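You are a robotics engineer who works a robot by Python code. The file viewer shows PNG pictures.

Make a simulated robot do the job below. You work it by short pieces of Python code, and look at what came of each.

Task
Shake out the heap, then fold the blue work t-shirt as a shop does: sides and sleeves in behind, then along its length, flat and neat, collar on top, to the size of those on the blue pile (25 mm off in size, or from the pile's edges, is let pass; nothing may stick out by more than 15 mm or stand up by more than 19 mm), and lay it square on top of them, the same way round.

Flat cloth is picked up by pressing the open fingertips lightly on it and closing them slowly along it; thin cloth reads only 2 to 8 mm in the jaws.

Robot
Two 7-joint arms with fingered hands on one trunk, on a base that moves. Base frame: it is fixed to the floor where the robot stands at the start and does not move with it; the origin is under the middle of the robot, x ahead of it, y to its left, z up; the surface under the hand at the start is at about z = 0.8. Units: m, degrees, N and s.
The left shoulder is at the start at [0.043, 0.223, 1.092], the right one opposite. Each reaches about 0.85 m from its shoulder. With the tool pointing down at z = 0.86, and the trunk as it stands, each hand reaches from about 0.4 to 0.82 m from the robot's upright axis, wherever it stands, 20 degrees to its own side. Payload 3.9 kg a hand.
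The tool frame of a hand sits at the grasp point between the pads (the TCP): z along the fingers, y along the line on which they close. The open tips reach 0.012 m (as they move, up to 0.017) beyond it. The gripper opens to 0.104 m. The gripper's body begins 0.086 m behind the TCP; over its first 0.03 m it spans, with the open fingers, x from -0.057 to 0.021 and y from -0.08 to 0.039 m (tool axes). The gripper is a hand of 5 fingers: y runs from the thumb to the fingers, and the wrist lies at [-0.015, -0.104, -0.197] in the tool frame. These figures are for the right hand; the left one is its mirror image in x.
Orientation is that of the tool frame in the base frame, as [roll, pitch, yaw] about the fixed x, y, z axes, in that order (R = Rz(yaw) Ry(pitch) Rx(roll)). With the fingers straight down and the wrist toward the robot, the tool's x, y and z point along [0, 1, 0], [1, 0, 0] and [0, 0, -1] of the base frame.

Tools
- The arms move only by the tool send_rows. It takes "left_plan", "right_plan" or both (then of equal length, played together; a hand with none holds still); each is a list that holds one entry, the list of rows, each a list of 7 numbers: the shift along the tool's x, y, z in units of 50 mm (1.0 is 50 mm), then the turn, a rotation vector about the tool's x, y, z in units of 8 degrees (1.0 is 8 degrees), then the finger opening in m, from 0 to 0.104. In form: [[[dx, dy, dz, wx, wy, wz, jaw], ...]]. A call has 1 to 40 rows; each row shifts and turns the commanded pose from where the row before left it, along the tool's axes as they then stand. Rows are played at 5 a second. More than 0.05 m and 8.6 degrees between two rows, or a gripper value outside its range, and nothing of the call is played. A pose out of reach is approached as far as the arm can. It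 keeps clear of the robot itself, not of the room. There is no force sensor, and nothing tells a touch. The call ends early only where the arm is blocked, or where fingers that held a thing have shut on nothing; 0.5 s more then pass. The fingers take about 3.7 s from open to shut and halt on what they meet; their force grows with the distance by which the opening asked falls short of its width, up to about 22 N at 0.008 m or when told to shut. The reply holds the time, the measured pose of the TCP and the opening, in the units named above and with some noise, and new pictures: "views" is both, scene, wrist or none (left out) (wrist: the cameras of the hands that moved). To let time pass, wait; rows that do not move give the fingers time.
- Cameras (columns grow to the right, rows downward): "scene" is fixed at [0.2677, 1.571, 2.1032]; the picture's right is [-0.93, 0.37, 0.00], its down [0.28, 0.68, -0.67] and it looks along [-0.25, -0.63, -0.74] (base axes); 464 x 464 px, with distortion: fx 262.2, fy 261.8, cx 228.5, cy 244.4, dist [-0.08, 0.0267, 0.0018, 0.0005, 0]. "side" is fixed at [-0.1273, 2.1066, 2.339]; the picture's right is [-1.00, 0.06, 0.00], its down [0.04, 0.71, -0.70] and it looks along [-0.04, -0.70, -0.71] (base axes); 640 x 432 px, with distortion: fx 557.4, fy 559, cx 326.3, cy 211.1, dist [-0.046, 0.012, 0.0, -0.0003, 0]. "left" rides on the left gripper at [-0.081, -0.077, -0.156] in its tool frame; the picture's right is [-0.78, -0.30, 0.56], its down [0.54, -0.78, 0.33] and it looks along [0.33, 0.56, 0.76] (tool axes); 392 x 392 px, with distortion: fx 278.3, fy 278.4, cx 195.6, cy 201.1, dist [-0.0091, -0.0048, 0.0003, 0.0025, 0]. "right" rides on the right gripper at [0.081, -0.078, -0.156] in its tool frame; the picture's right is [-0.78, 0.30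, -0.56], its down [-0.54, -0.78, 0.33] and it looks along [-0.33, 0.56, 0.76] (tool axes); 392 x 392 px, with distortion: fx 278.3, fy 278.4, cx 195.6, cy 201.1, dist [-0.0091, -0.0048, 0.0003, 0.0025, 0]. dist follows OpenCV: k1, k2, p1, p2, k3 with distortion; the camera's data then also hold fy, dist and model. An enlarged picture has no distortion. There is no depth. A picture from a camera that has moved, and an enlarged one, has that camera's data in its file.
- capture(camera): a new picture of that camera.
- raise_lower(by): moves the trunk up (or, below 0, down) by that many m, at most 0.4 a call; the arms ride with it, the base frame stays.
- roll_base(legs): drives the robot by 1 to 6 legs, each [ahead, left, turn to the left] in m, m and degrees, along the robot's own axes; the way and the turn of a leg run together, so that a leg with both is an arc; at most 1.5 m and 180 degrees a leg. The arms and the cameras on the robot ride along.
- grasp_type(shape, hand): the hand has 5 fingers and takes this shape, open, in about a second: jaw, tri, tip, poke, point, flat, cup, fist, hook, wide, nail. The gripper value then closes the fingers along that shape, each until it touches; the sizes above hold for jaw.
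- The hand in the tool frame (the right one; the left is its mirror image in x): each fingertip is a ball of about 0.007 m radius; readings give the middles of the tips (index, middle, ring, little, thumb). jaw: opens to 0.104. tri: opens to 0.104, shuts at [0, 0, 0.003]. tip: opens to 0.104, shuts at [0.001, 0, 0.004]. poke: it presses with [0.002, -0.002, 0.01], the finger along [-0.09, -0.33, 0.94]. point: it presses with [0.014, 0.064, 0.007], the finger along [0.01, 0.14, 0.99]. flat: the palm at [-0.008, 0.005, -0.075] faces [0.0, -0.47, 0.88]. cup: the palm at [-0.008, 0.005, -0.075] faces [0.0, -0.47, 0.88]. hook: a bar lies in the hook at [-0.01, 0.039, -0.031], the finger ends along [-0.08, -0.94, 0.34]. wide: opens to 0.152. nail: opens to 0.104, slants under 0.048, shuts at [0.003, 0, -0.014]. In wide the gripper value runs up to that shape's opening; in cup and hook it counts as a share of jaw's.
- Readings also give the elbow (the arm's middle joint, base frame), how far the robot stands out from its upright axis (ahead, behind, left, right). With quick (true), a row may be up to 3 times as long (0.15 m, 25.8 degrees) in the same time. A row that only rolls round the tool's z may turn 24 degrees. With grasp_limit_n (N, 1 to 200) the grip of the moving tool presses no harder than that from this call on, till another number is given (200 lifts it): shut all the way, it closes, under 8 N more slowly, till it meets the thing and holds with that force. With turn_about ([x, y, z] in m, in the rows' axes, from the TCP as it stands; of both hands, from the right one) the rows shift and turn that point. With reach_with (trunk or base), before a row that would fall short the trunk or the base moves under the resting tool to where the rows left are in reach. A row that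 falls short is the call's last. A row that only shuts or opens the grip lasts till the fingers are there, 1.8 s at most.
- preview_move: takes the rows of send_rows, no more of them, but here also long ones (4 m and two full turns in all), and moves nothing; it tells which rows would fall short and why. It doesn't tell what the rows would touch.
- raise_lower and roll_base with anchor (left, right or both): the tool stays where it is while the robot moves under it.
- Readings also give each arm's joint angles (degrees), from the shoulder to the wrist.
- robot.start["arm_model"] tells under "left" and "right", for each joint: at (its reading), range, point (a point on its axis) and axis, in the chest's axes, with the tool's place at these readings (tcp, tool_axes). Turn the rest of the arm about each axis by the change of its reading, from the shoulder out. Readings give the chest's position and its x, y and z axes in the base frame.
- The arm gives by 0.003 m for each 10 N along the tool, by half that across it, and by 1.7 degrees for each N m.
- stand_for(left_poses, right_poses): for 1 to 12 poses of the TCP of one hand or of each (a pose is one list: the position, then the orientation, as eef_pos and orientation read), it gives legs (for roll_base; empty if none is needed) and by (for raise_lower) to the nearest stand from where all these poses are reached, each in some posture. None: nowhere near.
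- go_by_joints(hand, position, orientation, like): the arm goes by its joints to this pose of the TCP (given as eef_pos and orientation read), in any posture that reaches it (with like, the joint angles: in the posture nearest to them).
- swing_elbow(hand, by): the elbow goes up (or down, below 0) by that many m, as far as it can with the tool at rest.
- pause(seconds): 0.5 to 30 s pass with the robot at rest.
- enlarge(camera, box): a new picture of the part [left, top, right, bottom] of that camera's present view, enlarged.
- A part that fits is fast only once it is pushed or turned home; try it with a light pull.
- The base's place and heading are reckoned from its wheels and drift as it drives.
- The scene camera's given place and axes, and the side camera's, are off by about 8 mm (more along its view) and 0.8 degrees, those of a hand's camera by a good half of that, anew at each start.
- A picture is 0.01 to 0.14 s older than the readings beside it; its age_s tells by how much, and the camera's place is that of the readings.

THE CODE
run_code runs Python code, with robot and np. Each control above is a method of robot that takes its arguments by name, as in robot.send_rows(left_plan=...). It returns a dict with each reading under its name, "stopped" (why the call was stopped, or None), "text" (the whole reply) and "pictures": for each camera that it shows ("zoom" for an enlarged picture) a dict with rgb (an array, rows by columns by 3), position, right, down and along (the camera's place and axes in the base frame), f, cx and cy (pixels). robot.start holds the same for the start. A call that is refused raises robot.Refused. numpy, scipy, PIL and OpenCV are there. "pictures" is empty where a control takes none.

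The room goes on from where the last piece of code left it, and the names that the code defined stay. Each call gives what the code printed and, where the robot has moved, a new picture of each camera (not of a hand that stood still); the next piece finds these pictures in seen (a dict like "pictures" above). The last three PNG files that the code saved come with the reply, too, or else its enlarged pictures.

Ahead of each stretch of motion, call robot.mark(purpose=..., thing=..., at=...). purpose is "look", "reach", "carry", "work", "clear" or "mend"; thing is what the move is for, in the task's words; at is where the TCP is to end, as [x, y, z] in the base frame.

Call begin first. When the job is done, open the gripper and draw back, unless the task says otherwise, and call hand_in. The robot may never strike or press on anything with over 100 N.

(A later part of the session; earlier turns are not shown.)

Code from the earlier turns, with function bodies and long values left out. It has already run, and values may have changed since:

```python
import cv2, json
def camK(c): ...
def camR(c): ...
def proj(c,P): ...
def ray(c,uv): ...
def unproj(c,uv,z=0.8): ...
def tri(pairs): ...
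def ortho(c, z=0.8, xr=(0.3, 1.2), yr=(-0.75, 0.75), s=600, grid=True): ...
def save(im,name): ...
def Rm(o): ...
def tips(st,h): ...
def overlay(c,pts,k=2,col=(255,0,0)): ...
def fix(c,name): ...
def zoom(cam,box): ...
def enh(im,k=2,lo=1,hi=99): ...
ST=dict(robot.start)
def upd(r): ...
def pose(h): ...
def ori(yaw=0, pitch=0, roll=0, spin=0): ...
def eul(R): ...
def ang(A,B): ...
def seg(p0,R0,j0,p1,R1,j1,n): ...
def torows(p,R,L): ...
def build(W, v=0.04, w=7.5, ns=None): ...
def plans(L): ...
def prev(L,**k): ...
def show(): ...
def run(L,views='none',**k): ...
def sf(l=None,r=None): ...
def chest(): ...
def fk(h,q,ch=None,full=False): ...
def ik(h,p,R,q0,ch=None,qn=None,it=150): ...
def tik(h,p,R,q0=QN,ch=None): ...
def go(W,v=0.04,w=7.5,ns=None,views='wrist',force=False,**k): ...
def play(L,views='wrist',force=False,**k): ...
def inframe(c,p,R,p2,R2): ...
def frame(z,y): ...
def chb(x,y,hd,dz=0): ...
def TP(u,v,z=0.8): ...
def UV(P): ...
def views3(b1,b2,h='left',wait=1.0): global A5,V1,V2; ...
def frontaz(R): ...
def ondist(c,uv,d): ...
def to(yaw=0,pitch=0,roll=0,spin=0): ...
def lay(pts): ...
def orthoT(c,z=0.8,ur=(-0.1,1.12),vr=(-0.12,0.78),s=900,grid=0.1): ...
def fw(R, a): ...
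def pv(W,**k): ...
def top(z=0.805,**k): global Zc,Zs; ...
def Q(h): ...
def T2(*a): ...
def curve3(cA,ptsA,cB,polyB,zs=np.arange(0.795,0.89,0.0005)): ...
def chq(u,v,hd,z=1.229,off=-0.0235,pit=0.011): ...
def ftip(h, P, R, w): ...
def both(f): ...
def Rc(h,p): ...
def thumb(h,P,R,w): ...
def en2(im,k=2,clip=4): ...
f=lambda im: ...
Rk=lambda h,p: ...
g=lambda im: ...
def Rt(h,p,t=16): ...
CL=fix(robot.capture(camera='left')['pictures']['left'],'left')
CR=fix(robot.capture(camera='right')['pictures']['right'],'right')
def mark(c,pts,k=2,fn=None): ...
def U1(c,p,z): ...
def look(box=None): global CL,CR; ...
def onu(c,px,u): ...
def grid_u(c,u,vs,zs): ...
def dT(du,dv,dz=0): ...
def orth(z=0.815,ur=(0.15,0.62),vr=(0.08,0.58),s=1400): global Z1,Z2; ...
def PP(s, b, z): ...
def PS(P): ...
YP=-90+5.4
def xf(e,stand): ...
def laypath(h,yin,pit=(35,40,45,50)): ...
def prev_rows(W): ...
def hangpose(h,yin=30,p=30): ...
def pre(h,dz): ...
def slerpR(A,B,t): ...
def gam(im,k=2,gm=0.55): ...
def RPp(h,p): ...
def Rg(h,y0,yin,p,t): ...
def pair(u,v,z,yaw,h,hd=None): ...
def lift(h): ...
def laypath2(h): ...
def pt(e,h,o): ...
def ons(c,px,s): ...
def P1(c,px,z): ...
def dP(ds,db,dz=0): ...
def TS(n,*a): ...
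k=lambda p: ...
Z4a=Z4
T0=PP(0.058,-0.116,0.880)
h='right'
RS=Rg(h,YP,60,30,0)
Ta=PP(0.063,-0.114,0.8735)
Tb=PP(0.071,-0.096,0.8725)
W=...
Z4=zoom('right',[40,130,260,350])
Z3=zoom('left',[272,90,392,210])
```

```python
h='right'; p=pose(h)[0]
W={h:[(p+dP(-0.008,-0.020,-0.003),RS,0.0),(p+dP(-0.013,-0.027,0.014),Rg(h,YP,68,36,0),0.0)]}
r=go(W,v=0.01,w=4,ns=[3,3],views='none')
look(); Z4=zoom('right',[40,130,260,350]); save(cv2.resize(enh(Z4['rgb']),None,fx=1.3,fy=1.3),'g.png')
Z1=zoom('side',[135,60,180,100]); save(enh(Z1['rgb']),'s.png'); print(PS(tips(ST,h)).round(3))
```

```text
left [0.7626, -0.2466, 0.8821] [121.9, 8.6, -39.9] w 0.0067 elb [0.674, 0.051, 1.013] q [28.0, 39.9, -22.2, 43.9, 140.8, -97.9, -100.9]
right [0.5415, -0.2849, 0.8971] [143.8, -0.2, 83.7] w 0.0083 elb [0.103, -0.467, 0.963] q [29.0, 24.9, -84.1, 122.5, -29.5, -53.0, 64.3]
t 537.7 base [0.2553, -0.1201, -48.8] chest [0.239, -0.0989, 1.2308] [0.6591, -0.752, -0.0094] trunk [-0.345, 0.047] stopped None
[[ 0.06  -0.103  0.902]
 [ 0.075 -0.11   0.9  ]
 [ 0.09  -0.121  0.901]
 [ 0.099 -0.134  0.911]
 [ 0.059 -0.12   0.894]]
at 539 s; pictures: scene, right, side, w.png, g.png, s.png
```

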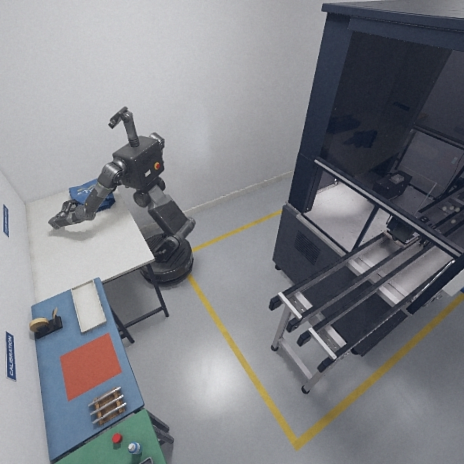

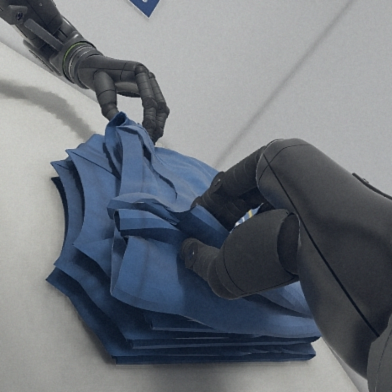

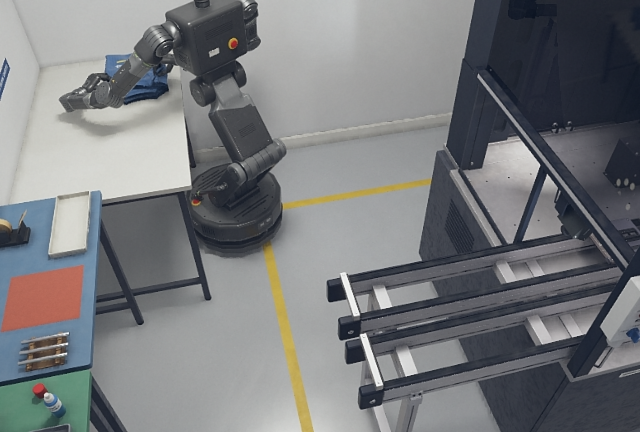

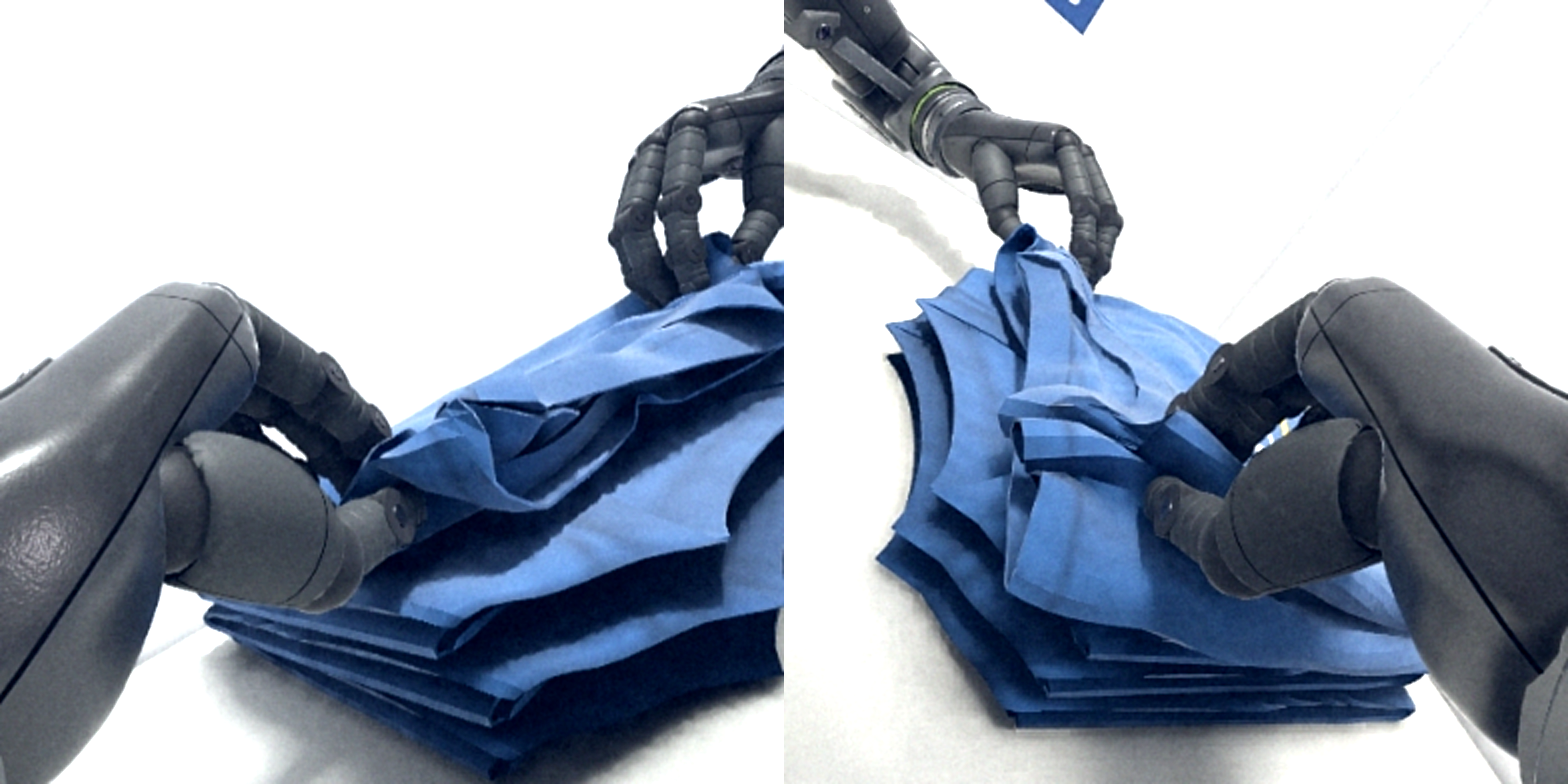

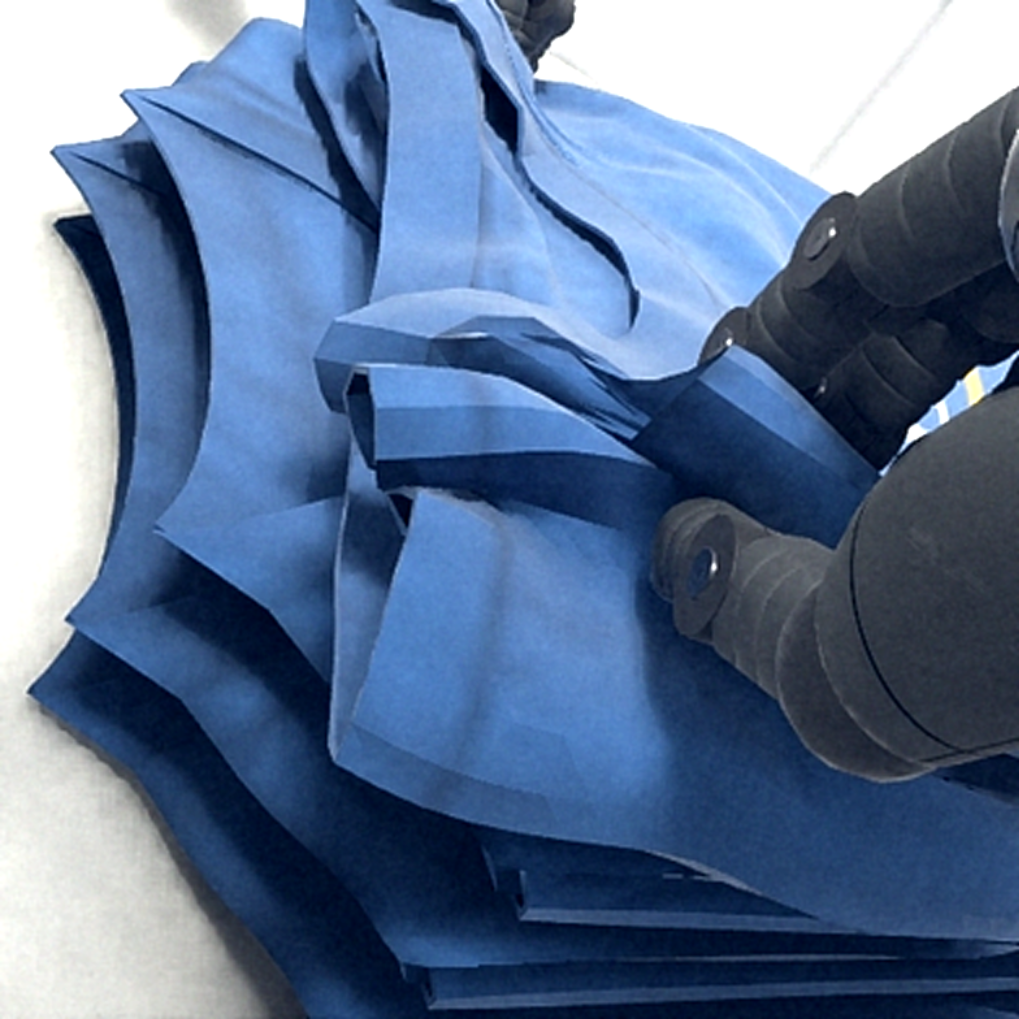

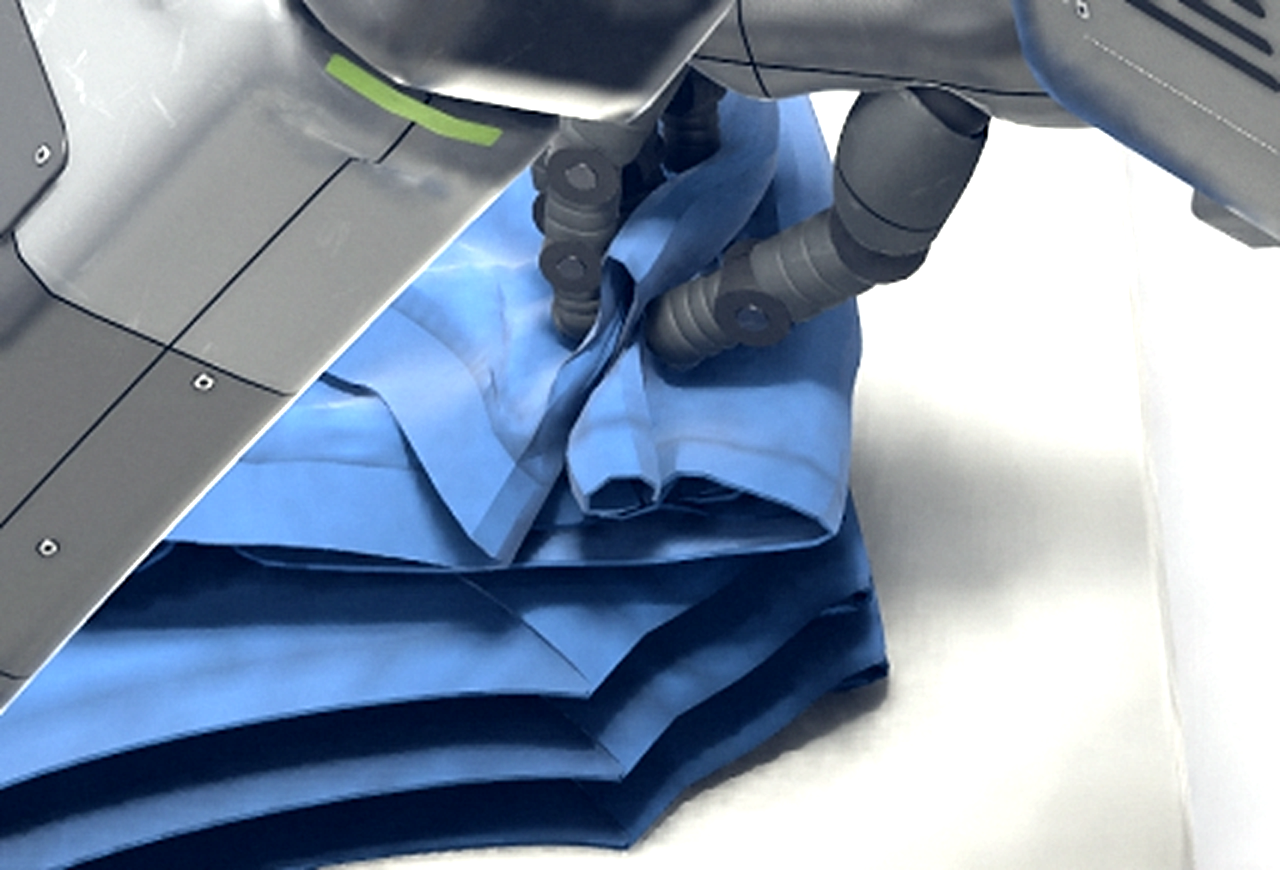

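```python
h='right'; p=pose(h)[0]+dP(-0.002,-0.013,-0.003); R=Rg(h,YP,70,50,0); t=p+R@np.array([0,-0.012,0.003]); print(PS(t))
W={h:[(p,R,0.0)]}
r=go(W,v=0.01,w=4,ns=[3],views='none')
W={h:[thumb(h,t,R,0.02),thumb(h,t+dP(0,-0.004,0),R,0.045),thumb(h,t+dP(-0.005,-0.05,0.001),Rg(h,YP,66,42,0),0.05),thumb(h,t+dP(0.01,-0.06,0.06),Rg(h,YP,50,15,0),0.05)]}
robot.mark(purpose='clear',thing='near shoulder of the blue work t-shirt',at=list(W[h][-1][0]))
r=go(W,v=0.02,w=7.5,ns=[3,4,3,3],views='none')
look(); Z4=zoom('right',[0,100,240,340]); save(cv2.resize(enh(Z4['rgb']),None,fx=1.3,fy=1.3),'g.png')
Z1=zoom('side',[135,60,180,100]); save(enh(Z1['rgb']),'s.png')
```

```text
[[ 0.05730785 -0.13529485  0.8829791 ]]
left [0.7623, -0.2463, 0.8824] [121.9, 8.6, -40.0] w 0.0067 elb [0.674, 0.051, 1.012] q [28.0, 40.0, -22.1, 44.2, 140.9, -97.8, -100.8]
right [0.5287, -0.2864, 0.8941] [130.2, 0.1, 85.4] w 0.0077 elb [0.051, -0.443, 0.951] q [18.8, 29.4, -80.6, 118.3, -59.7, -38.1, 82.9]
t 540.0 base [0.2553, -0.1201, -48.8] chest [0.2387, -0.0987, 1.23] [0.6591, -0.752, -0.0093] trunk [-0.345, 0.047] stopped None
left [0.7625, -0.2467, 0.8822] [121.9, 8.6, -40.0] w 0.0067 elb [0.674, 0.051, 1.012] q [27.9, 40.0, -22.1, 44.3, 140.8, -97.7, -100.8]
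right [0.4964, -0.3249, 0.9546] [165.2, -0.3, 65.9] w 0.0477 elb [0.16, -0.455, 0.962] q [32.6, 15.4, -70.2, 135.3, -4.1, -96.9, 52.1]
t 543.7 base [0.2553, -0.1201, -48.8] chest [0.2392, -0.0988, 1.2301] [0.6591, -0.752, -0.0096] trunk [-0.345, 0.047] stopped None
at 545 s; pictures: scene, right, side, w.png, g.png, s.png
```

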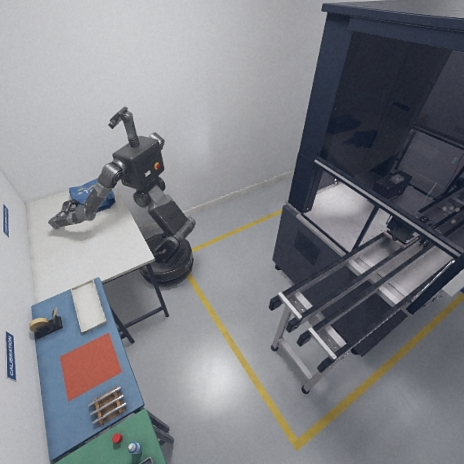

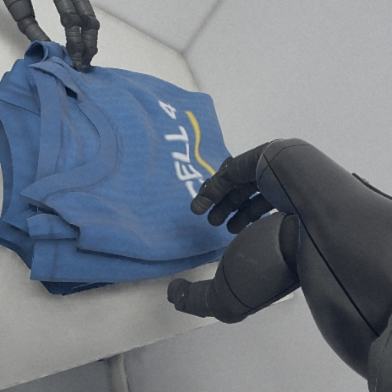

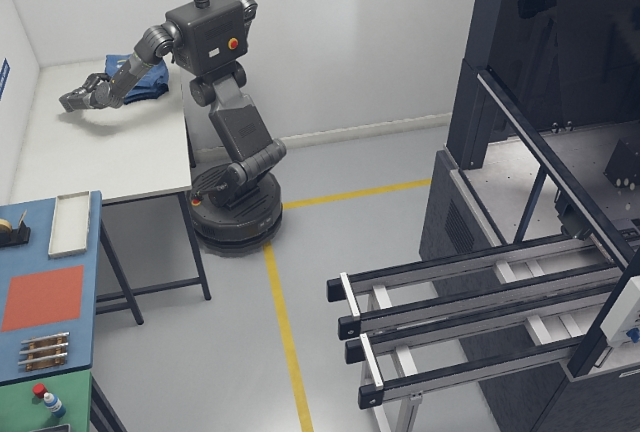

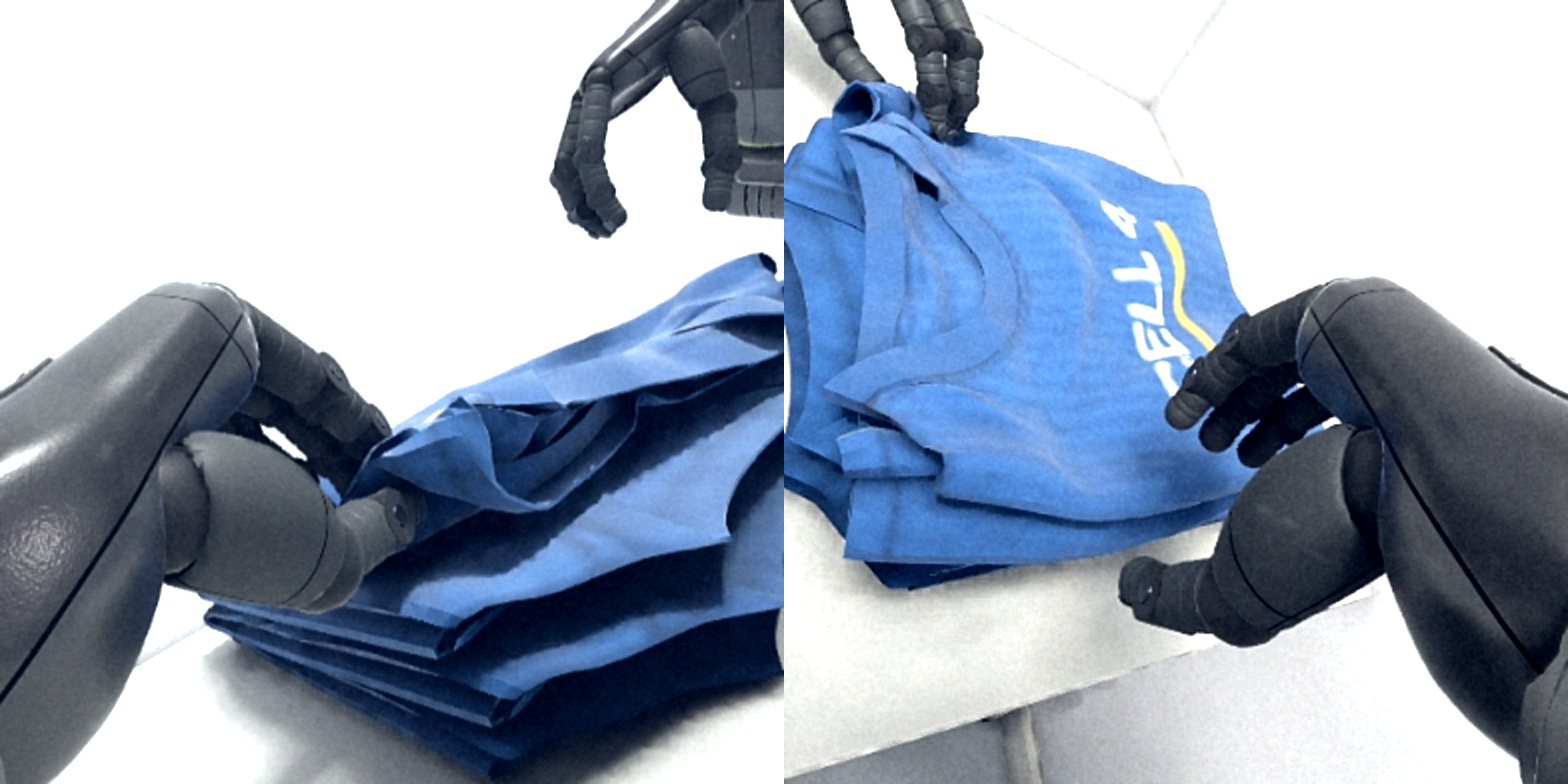

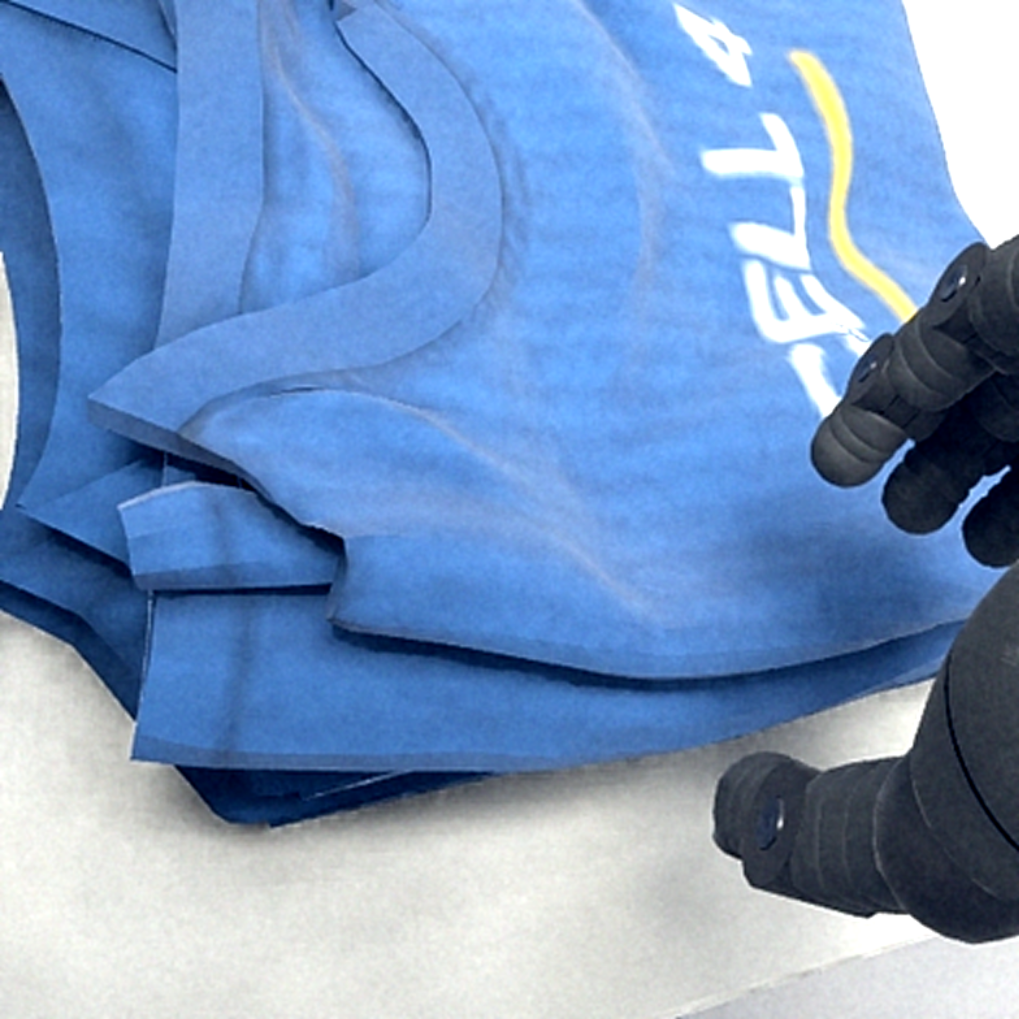

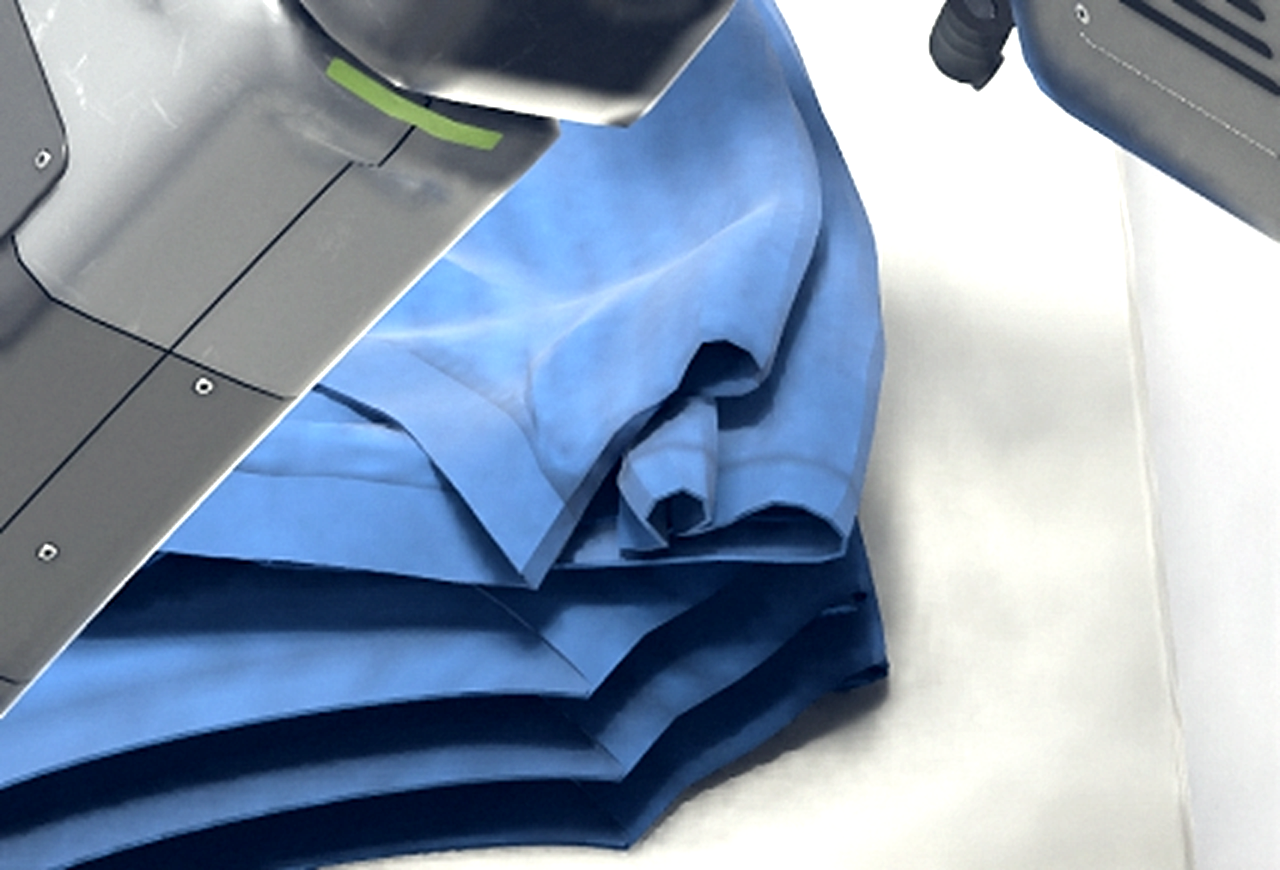

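```python
h='left'; p,R=pose(h); t=p+R@np.array([0,-0.011,0.003]); print(PS(t))
R2=Rg(h,YP,40,50,10)
W={h:[thumb(h,t+[0,0,-0.001],R,0.02),thumb(h,t+dP(-0.004,0.004,-0.001),R2,0.052),thumb(h,t+dP(-0.035,0.055,0.0),Rg(h,YP,34,46,8),0.06),thumb(h,t+dP(-0.02,0.075,0.11),Rg(h,YP,15,15,0),0.06)]}
robot.mark(purpose='clear',thing='folded blue work t-shirt',at=list(W[h][-1][0]))
r=go(W,v=0.025,w=7,ns=[3,5,4,3],views='none')
Z1=zoom('side',[85,30,195,115]); Z2=zoom('scene',[60,170,125,235]); look()
save(enh(Z2['rgb']),'h.png'); save(enh(Z1['rgb']),'s.png')
```

```text
[[0.08036353 0.10761903 0.87139882]]
left [0.83, -0.2391, 0.9943] [164.7, -0.4, 0.6] w 0.0596 elb [0.705, 0.184, 1.159] q [27.2, 76.1, -29.3, 101.9, 102.9, -43.5, -33.5]
right [0.4964, -0.3246, 0.9544] [165.1, -0.2, 65.8] w 0.0477 elb [0.16, -0.455, 0.962] q [32.6, 15.5, -70.3, 135.3, -4.3, -96.8, 52.2]
t 549.3 base [0.2553, -0.1201, -48.8] chest [0.2392, -0.0984, 1.2303] [0.6591, -0.752, -0.0094] trunk [-0.345, 0.047] stopped None
at 549 s; pictures: scene, left, side, w.png, h.png, s.png
```

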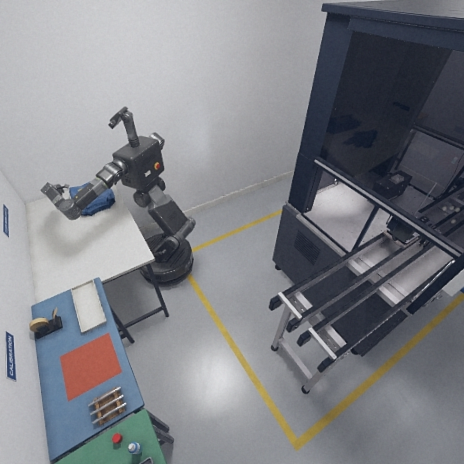

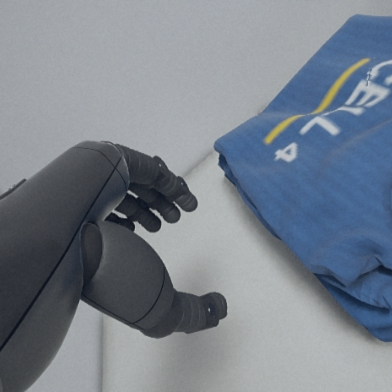

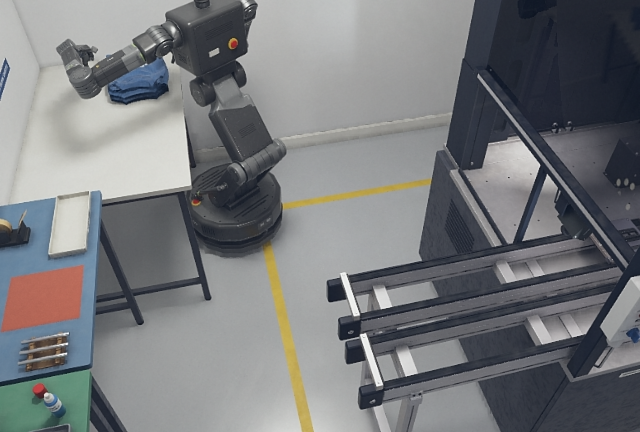

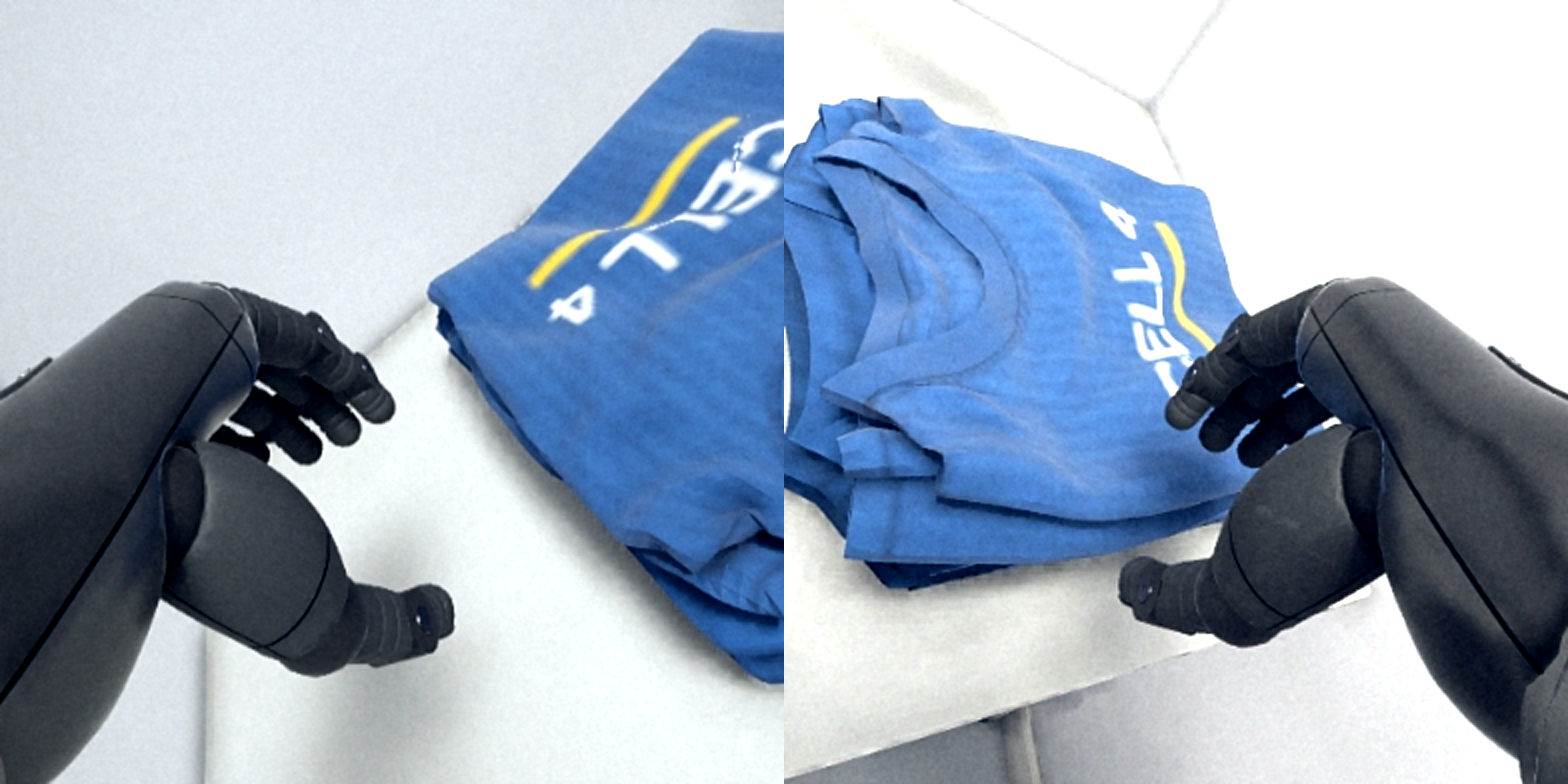

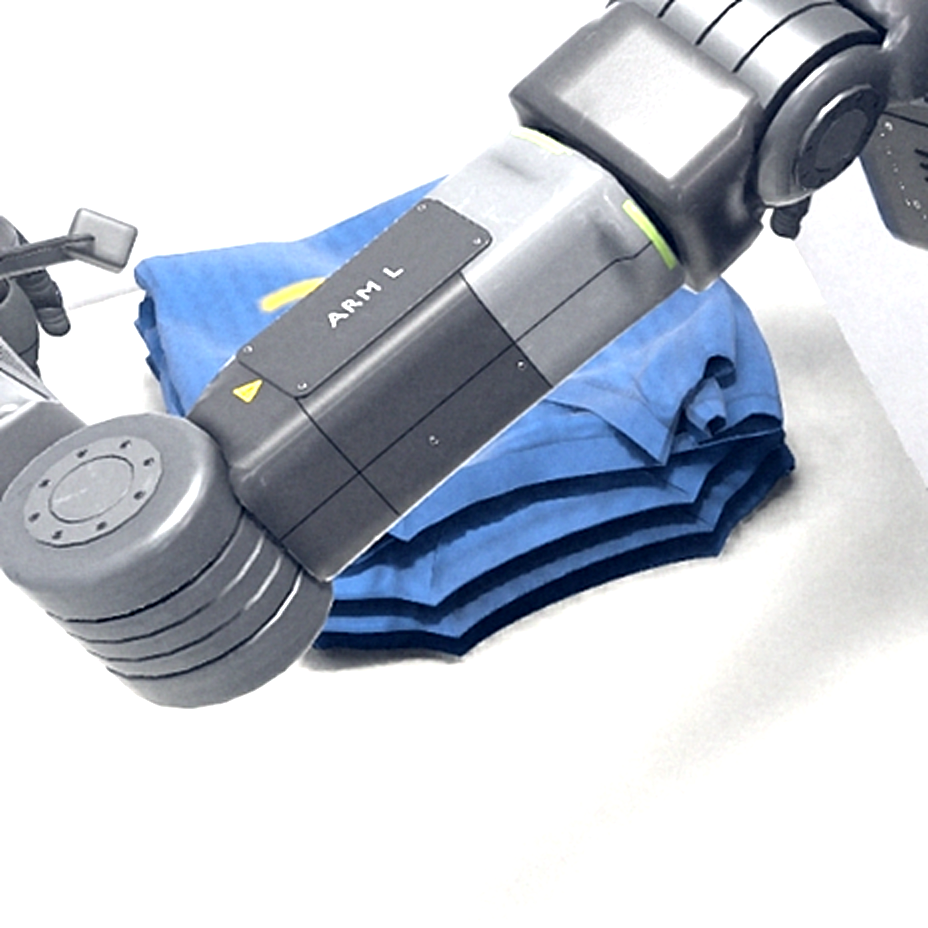

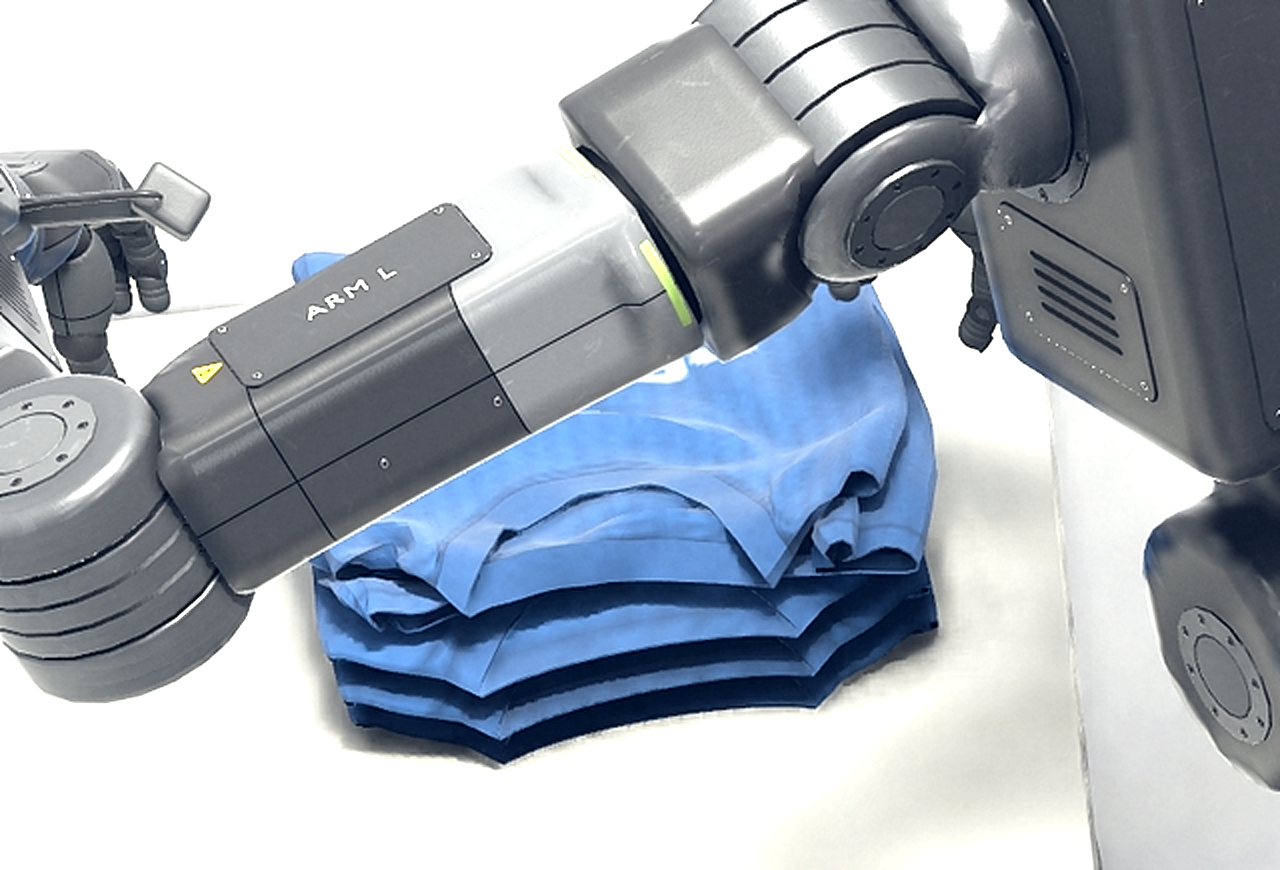

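```python
Z1=zoom('side',[100,72,145,105]); save(enh(Z1['rgb']),'s.png')
Z3=zoom('left',[200,0,392,192]); Z3b=zoom('left',[250,210,392,352]); save(np.hstack([enh(Z3['rgb']),enh(Z3b['rgb'])]),'g.png')
Z4=zoom('right',[0,30,120,150]); Z4b=zoom('right',[120,50,250,180]); save(np.hstack([enh(Z4['rgb']),enh(Z4b['rgb'])]),'h.png')
```

```text
at 549 s; pictures: s.png, g.png, h.png
```

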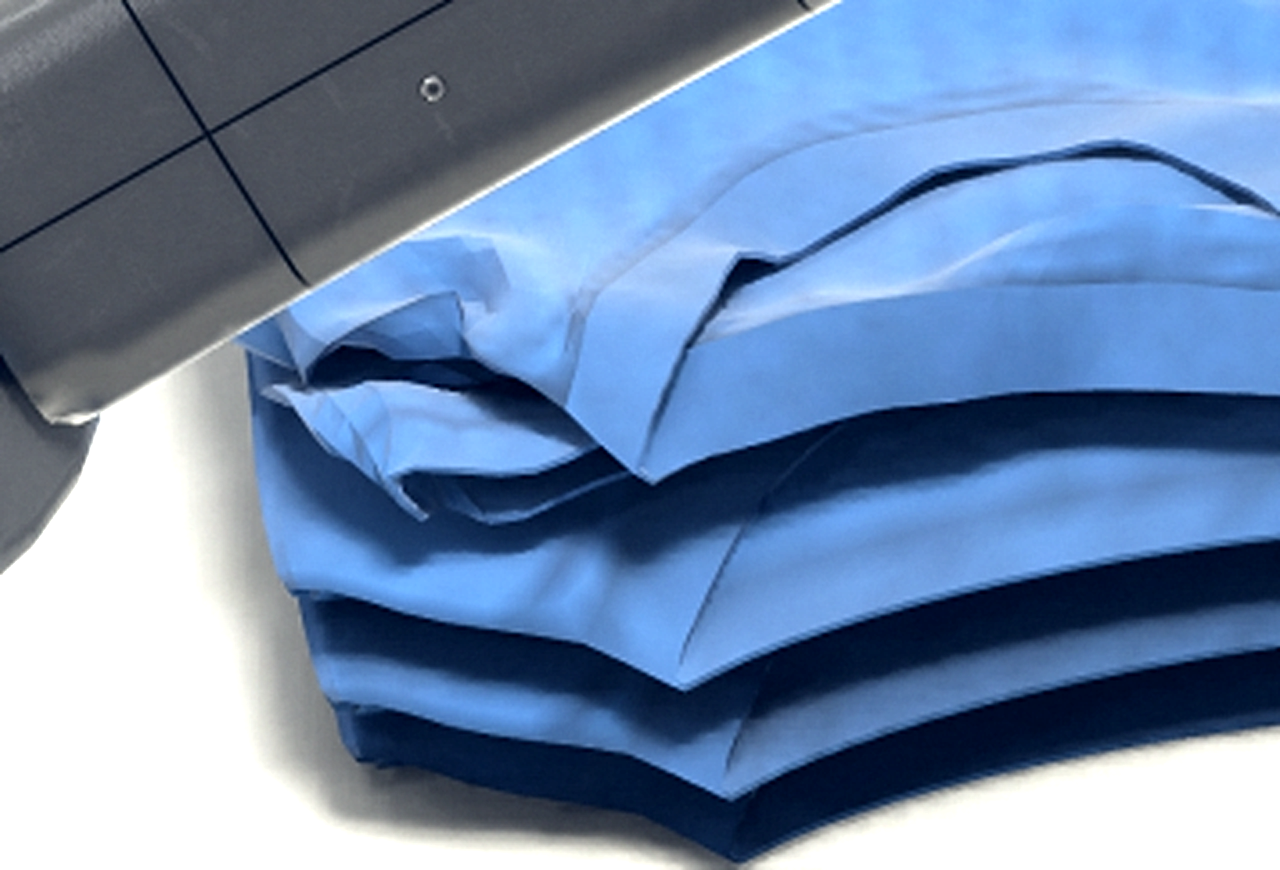

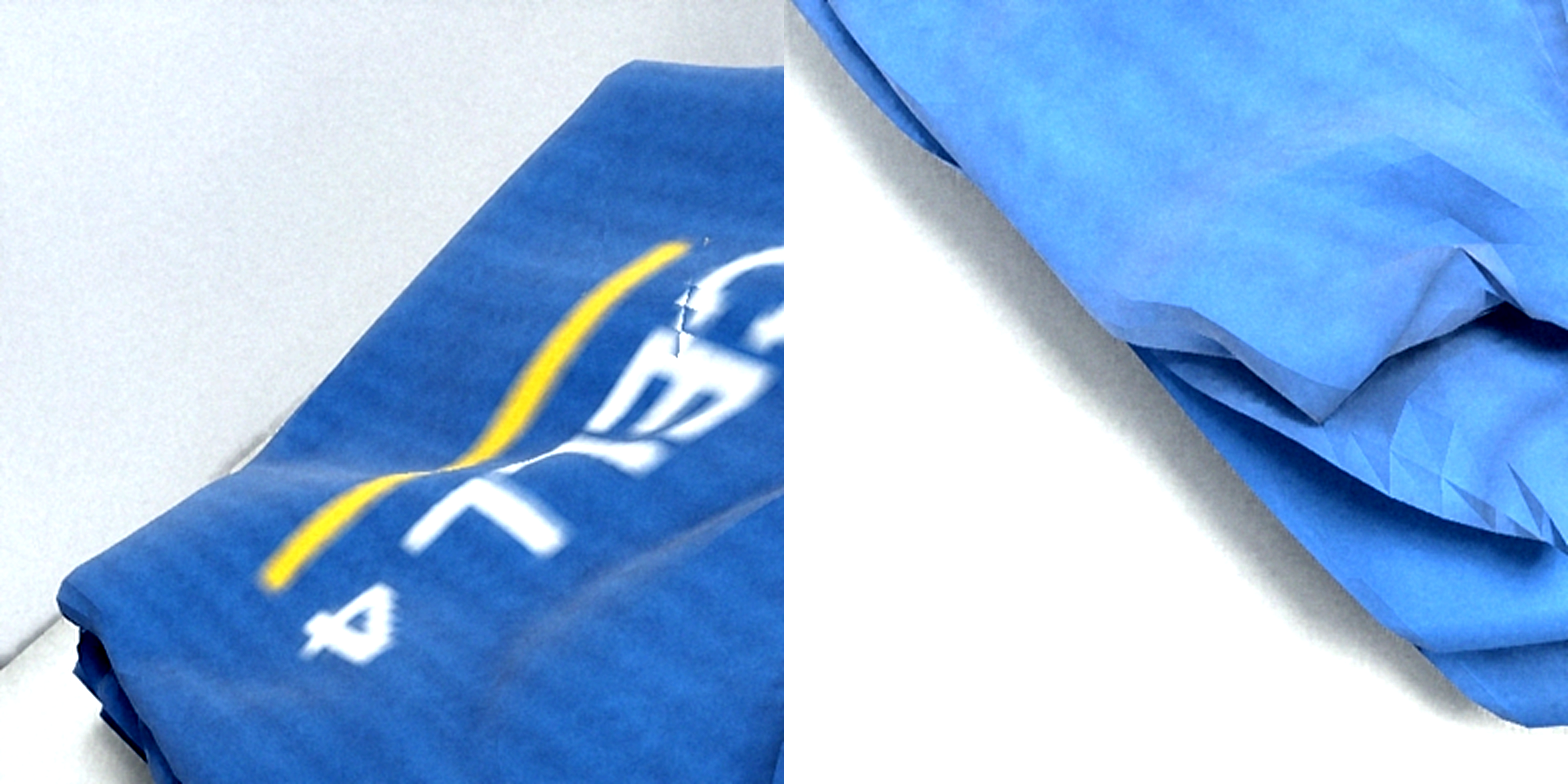

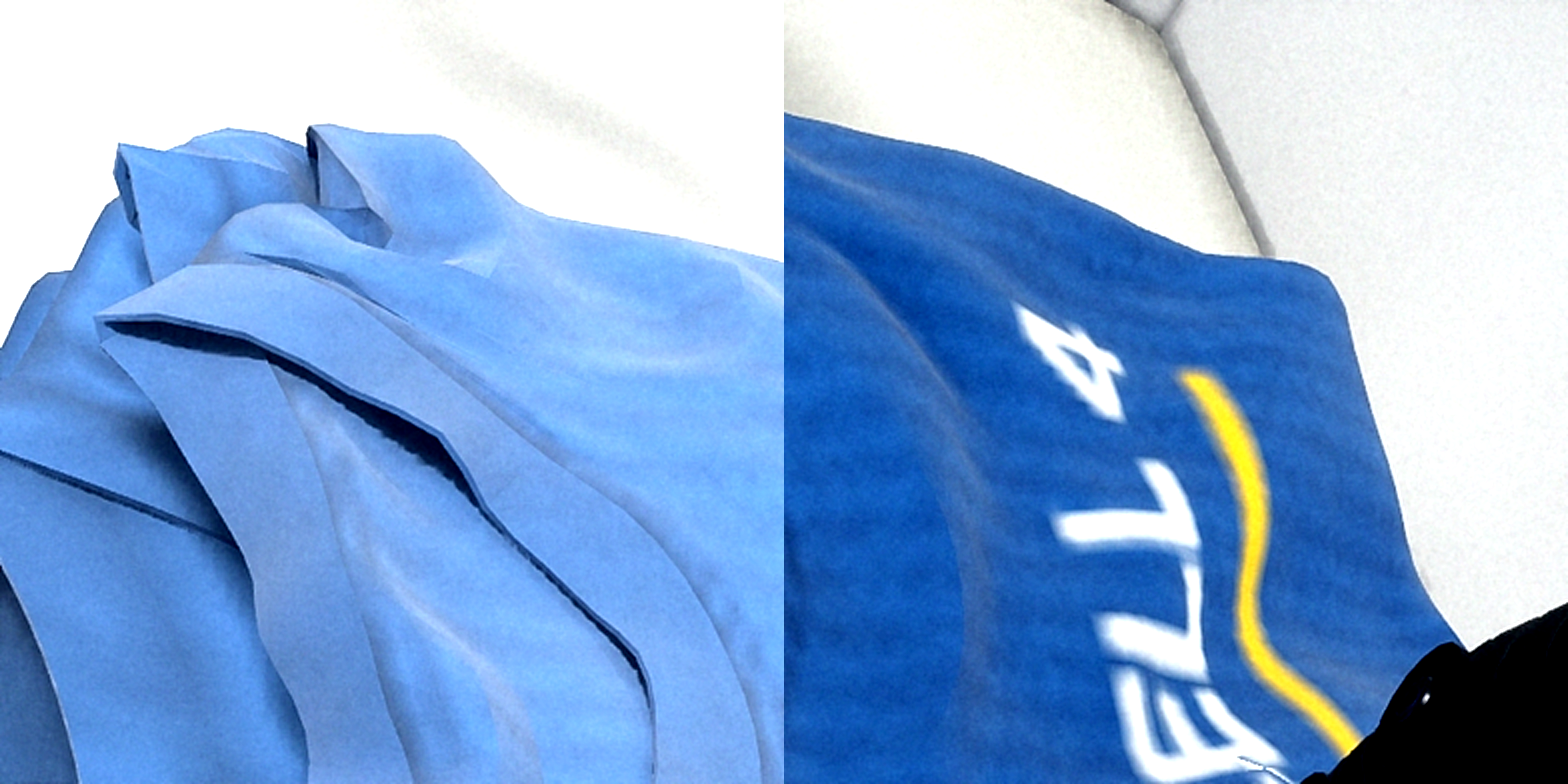

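```python
for n,a,b in [('yellow far end',(270,587),(411,373)),('4 apex',(372,660),(234,308)),('4 left',(390,588),(334,418)),('L top',(550,552),(274,530)),('L foot',(412,548),(368,462)),('L corner',(468,480),(411,540)),('L2 top',(655,462),(318,635)),('far foot',(68,585),(535,270))]:
    TS(n,(Z3,a),(Z4b,b))
TS('far sh',(Z3b,(538,422)),(Z4,(312,128))); TS('far sh S',(Z3b,(538,422)),(Z1,(303,382))); TS('far sh RS',(Z4,(312,128)),(Z1,(303,382)))
TS('hem far',(Z3b,(764,542)),(Z4,(120,145))); TS('hem far S',(Z3b,(764,542)),(Z1,(420,517)))
TS('collar far',(Z4,(100,320)),(Z1,(650,482)))
TS('pile far sh',(Z3b,(638,648)),(Z1,(295,592)))
TS('sh pk',(Z3b,(678,248)),(Z1,(458,294)))
print(PS(CL['position']),PS(CR['position']))
```

```text
yellow far end [0.247 0.057 0.901] [array([0. , 0.1]), array([ 0.1, -0. ])]
4 apex [0.191 0.059 0.902] [array([0. , 0.1]), array([ 0.1, -0. ])]
4 left [0.215 0.037 0.896] [array([-0.6, -0.7]), array([-1. ,  0.4])]
L top [0.189 0.005 0.888] [array([0.3, 0.3]), array([ 0.6, -0.1])]
L foot [0.219 0.024 0.897] [array([-0., -0.]), array([-0.,  0.])]
L corner [0.221 0.001 0.898] [array([1.1, 1.3]), array([ 2.1, -0.7])]
L2 top [ 0.184 -0.026  0.891] [array([0.2, 0.2]), array([ 0.4, -0.1])]
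far foot [0.306 0.099 0.916] [array([0.9, 1.3]), array([ 1.8, -0.8])]
far sh [0.063 0.114 0.887] [array([-2.9, -3.2]), array([-3.4, -0.3])]
far sh S [0.066 0.12  0.873] [array([-12.8,  16.2]), array([17.2, -5.5])]
far sh RS [0.067 0.127 0.875] [array([-6.6,  7.4]), array([-5.6, -8.4])]
hem far [0.036 0.105 0.878] [array([1.9, 2. ]), array([2. , 0.2])]
hem far S [0.042 0.107 0.856] [array([-9.2, 11.8]), array([11.9, -3.9])]
collar far [0.029 0.071 0.865] [array([-5.7,  7.6]), array([-5.5, -6.3])]
pile far sh [0.046 0.132 0.842] [array([-11.6,  12.2]), array([14.9, -3.3])]
sh pk [0.065 0.089 0.887] [array([-10.9,  19.8]), array([15.9, -8.6])]
[[-0.03875767  0.12305755  1.1229    ]] [[-0.04831986 -0.20868525  1.0855    ]]
at 549 s; pictures: none, as the robot has not moved
```

```python
def vcam(h,p,R):
    c=dict(CL if h=='left' else CR); p0,R0=pose(h); Q=R@R0.T
    for k_ in('right','down','along'): c[k_]=Q@np.array(c[k_])
    c['position']=p+Q@(np.array(c['position'])-p0); return c
COR=np.array([PP(s,b,0.88) for s,b in[(0,0.14),(0,-0.15),(0.36,0.14),(0.36,-0.15),(0.18,0.145)]])
def vis(h,p,R):
    uv=proj(vcam(h,p,R),COR); x=uv[:,0] if h=='left' else 392-uv[:,0]; y=uv[:,1]
    m=np.minimum.reduce([x,392-x,y,392-y,np.maximum(x-np.where(y>270,232,202),138-y)]); return m.min()
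res=[]
q0=np.array(ST['left_joint angles'])
import itertools
for s,b,z,yin,p,t in itertools.product([0.0,0.05,0.1,0.15,0.2],[0.0,0.05,0.1,0.15,0.2],[1.05,1.1,1.15,1.2],[-20,0,20,40,60],[-30,-20,-10,0,10],[0,20]):
    P=PP(s,b,z); R=Rg('left',YP,yin,p,t); m=vis('left',P,R)
    if m>5: res.append((round(z+0.003*p,3),m.round(0),s,b,z,yin,p,t))
res.sort(); n=0
for e in res:
    q,a,bb,el=ik('left',PP(*e[2:5]),Rg('left',YP,*e[5:]),q0,it=60)
    if a<0.001 and q[3]>30: print(e,q.round(0)); n+=1
    if n>11: break
```

```text
(1.11, np.float64(6.0), 0.05, 0.15, 1.2, -20, -30, 20) [  85.   59.  -48.   84.   96. -114.   33.]
(1.11, np.float64(8.0), 0.0, 0.15, 1.2, -20, -30, 20) [  82.   68.  -45.   91.  101. -114.   34.]
at 549 s; pictures: none, as the robot has not moved
```

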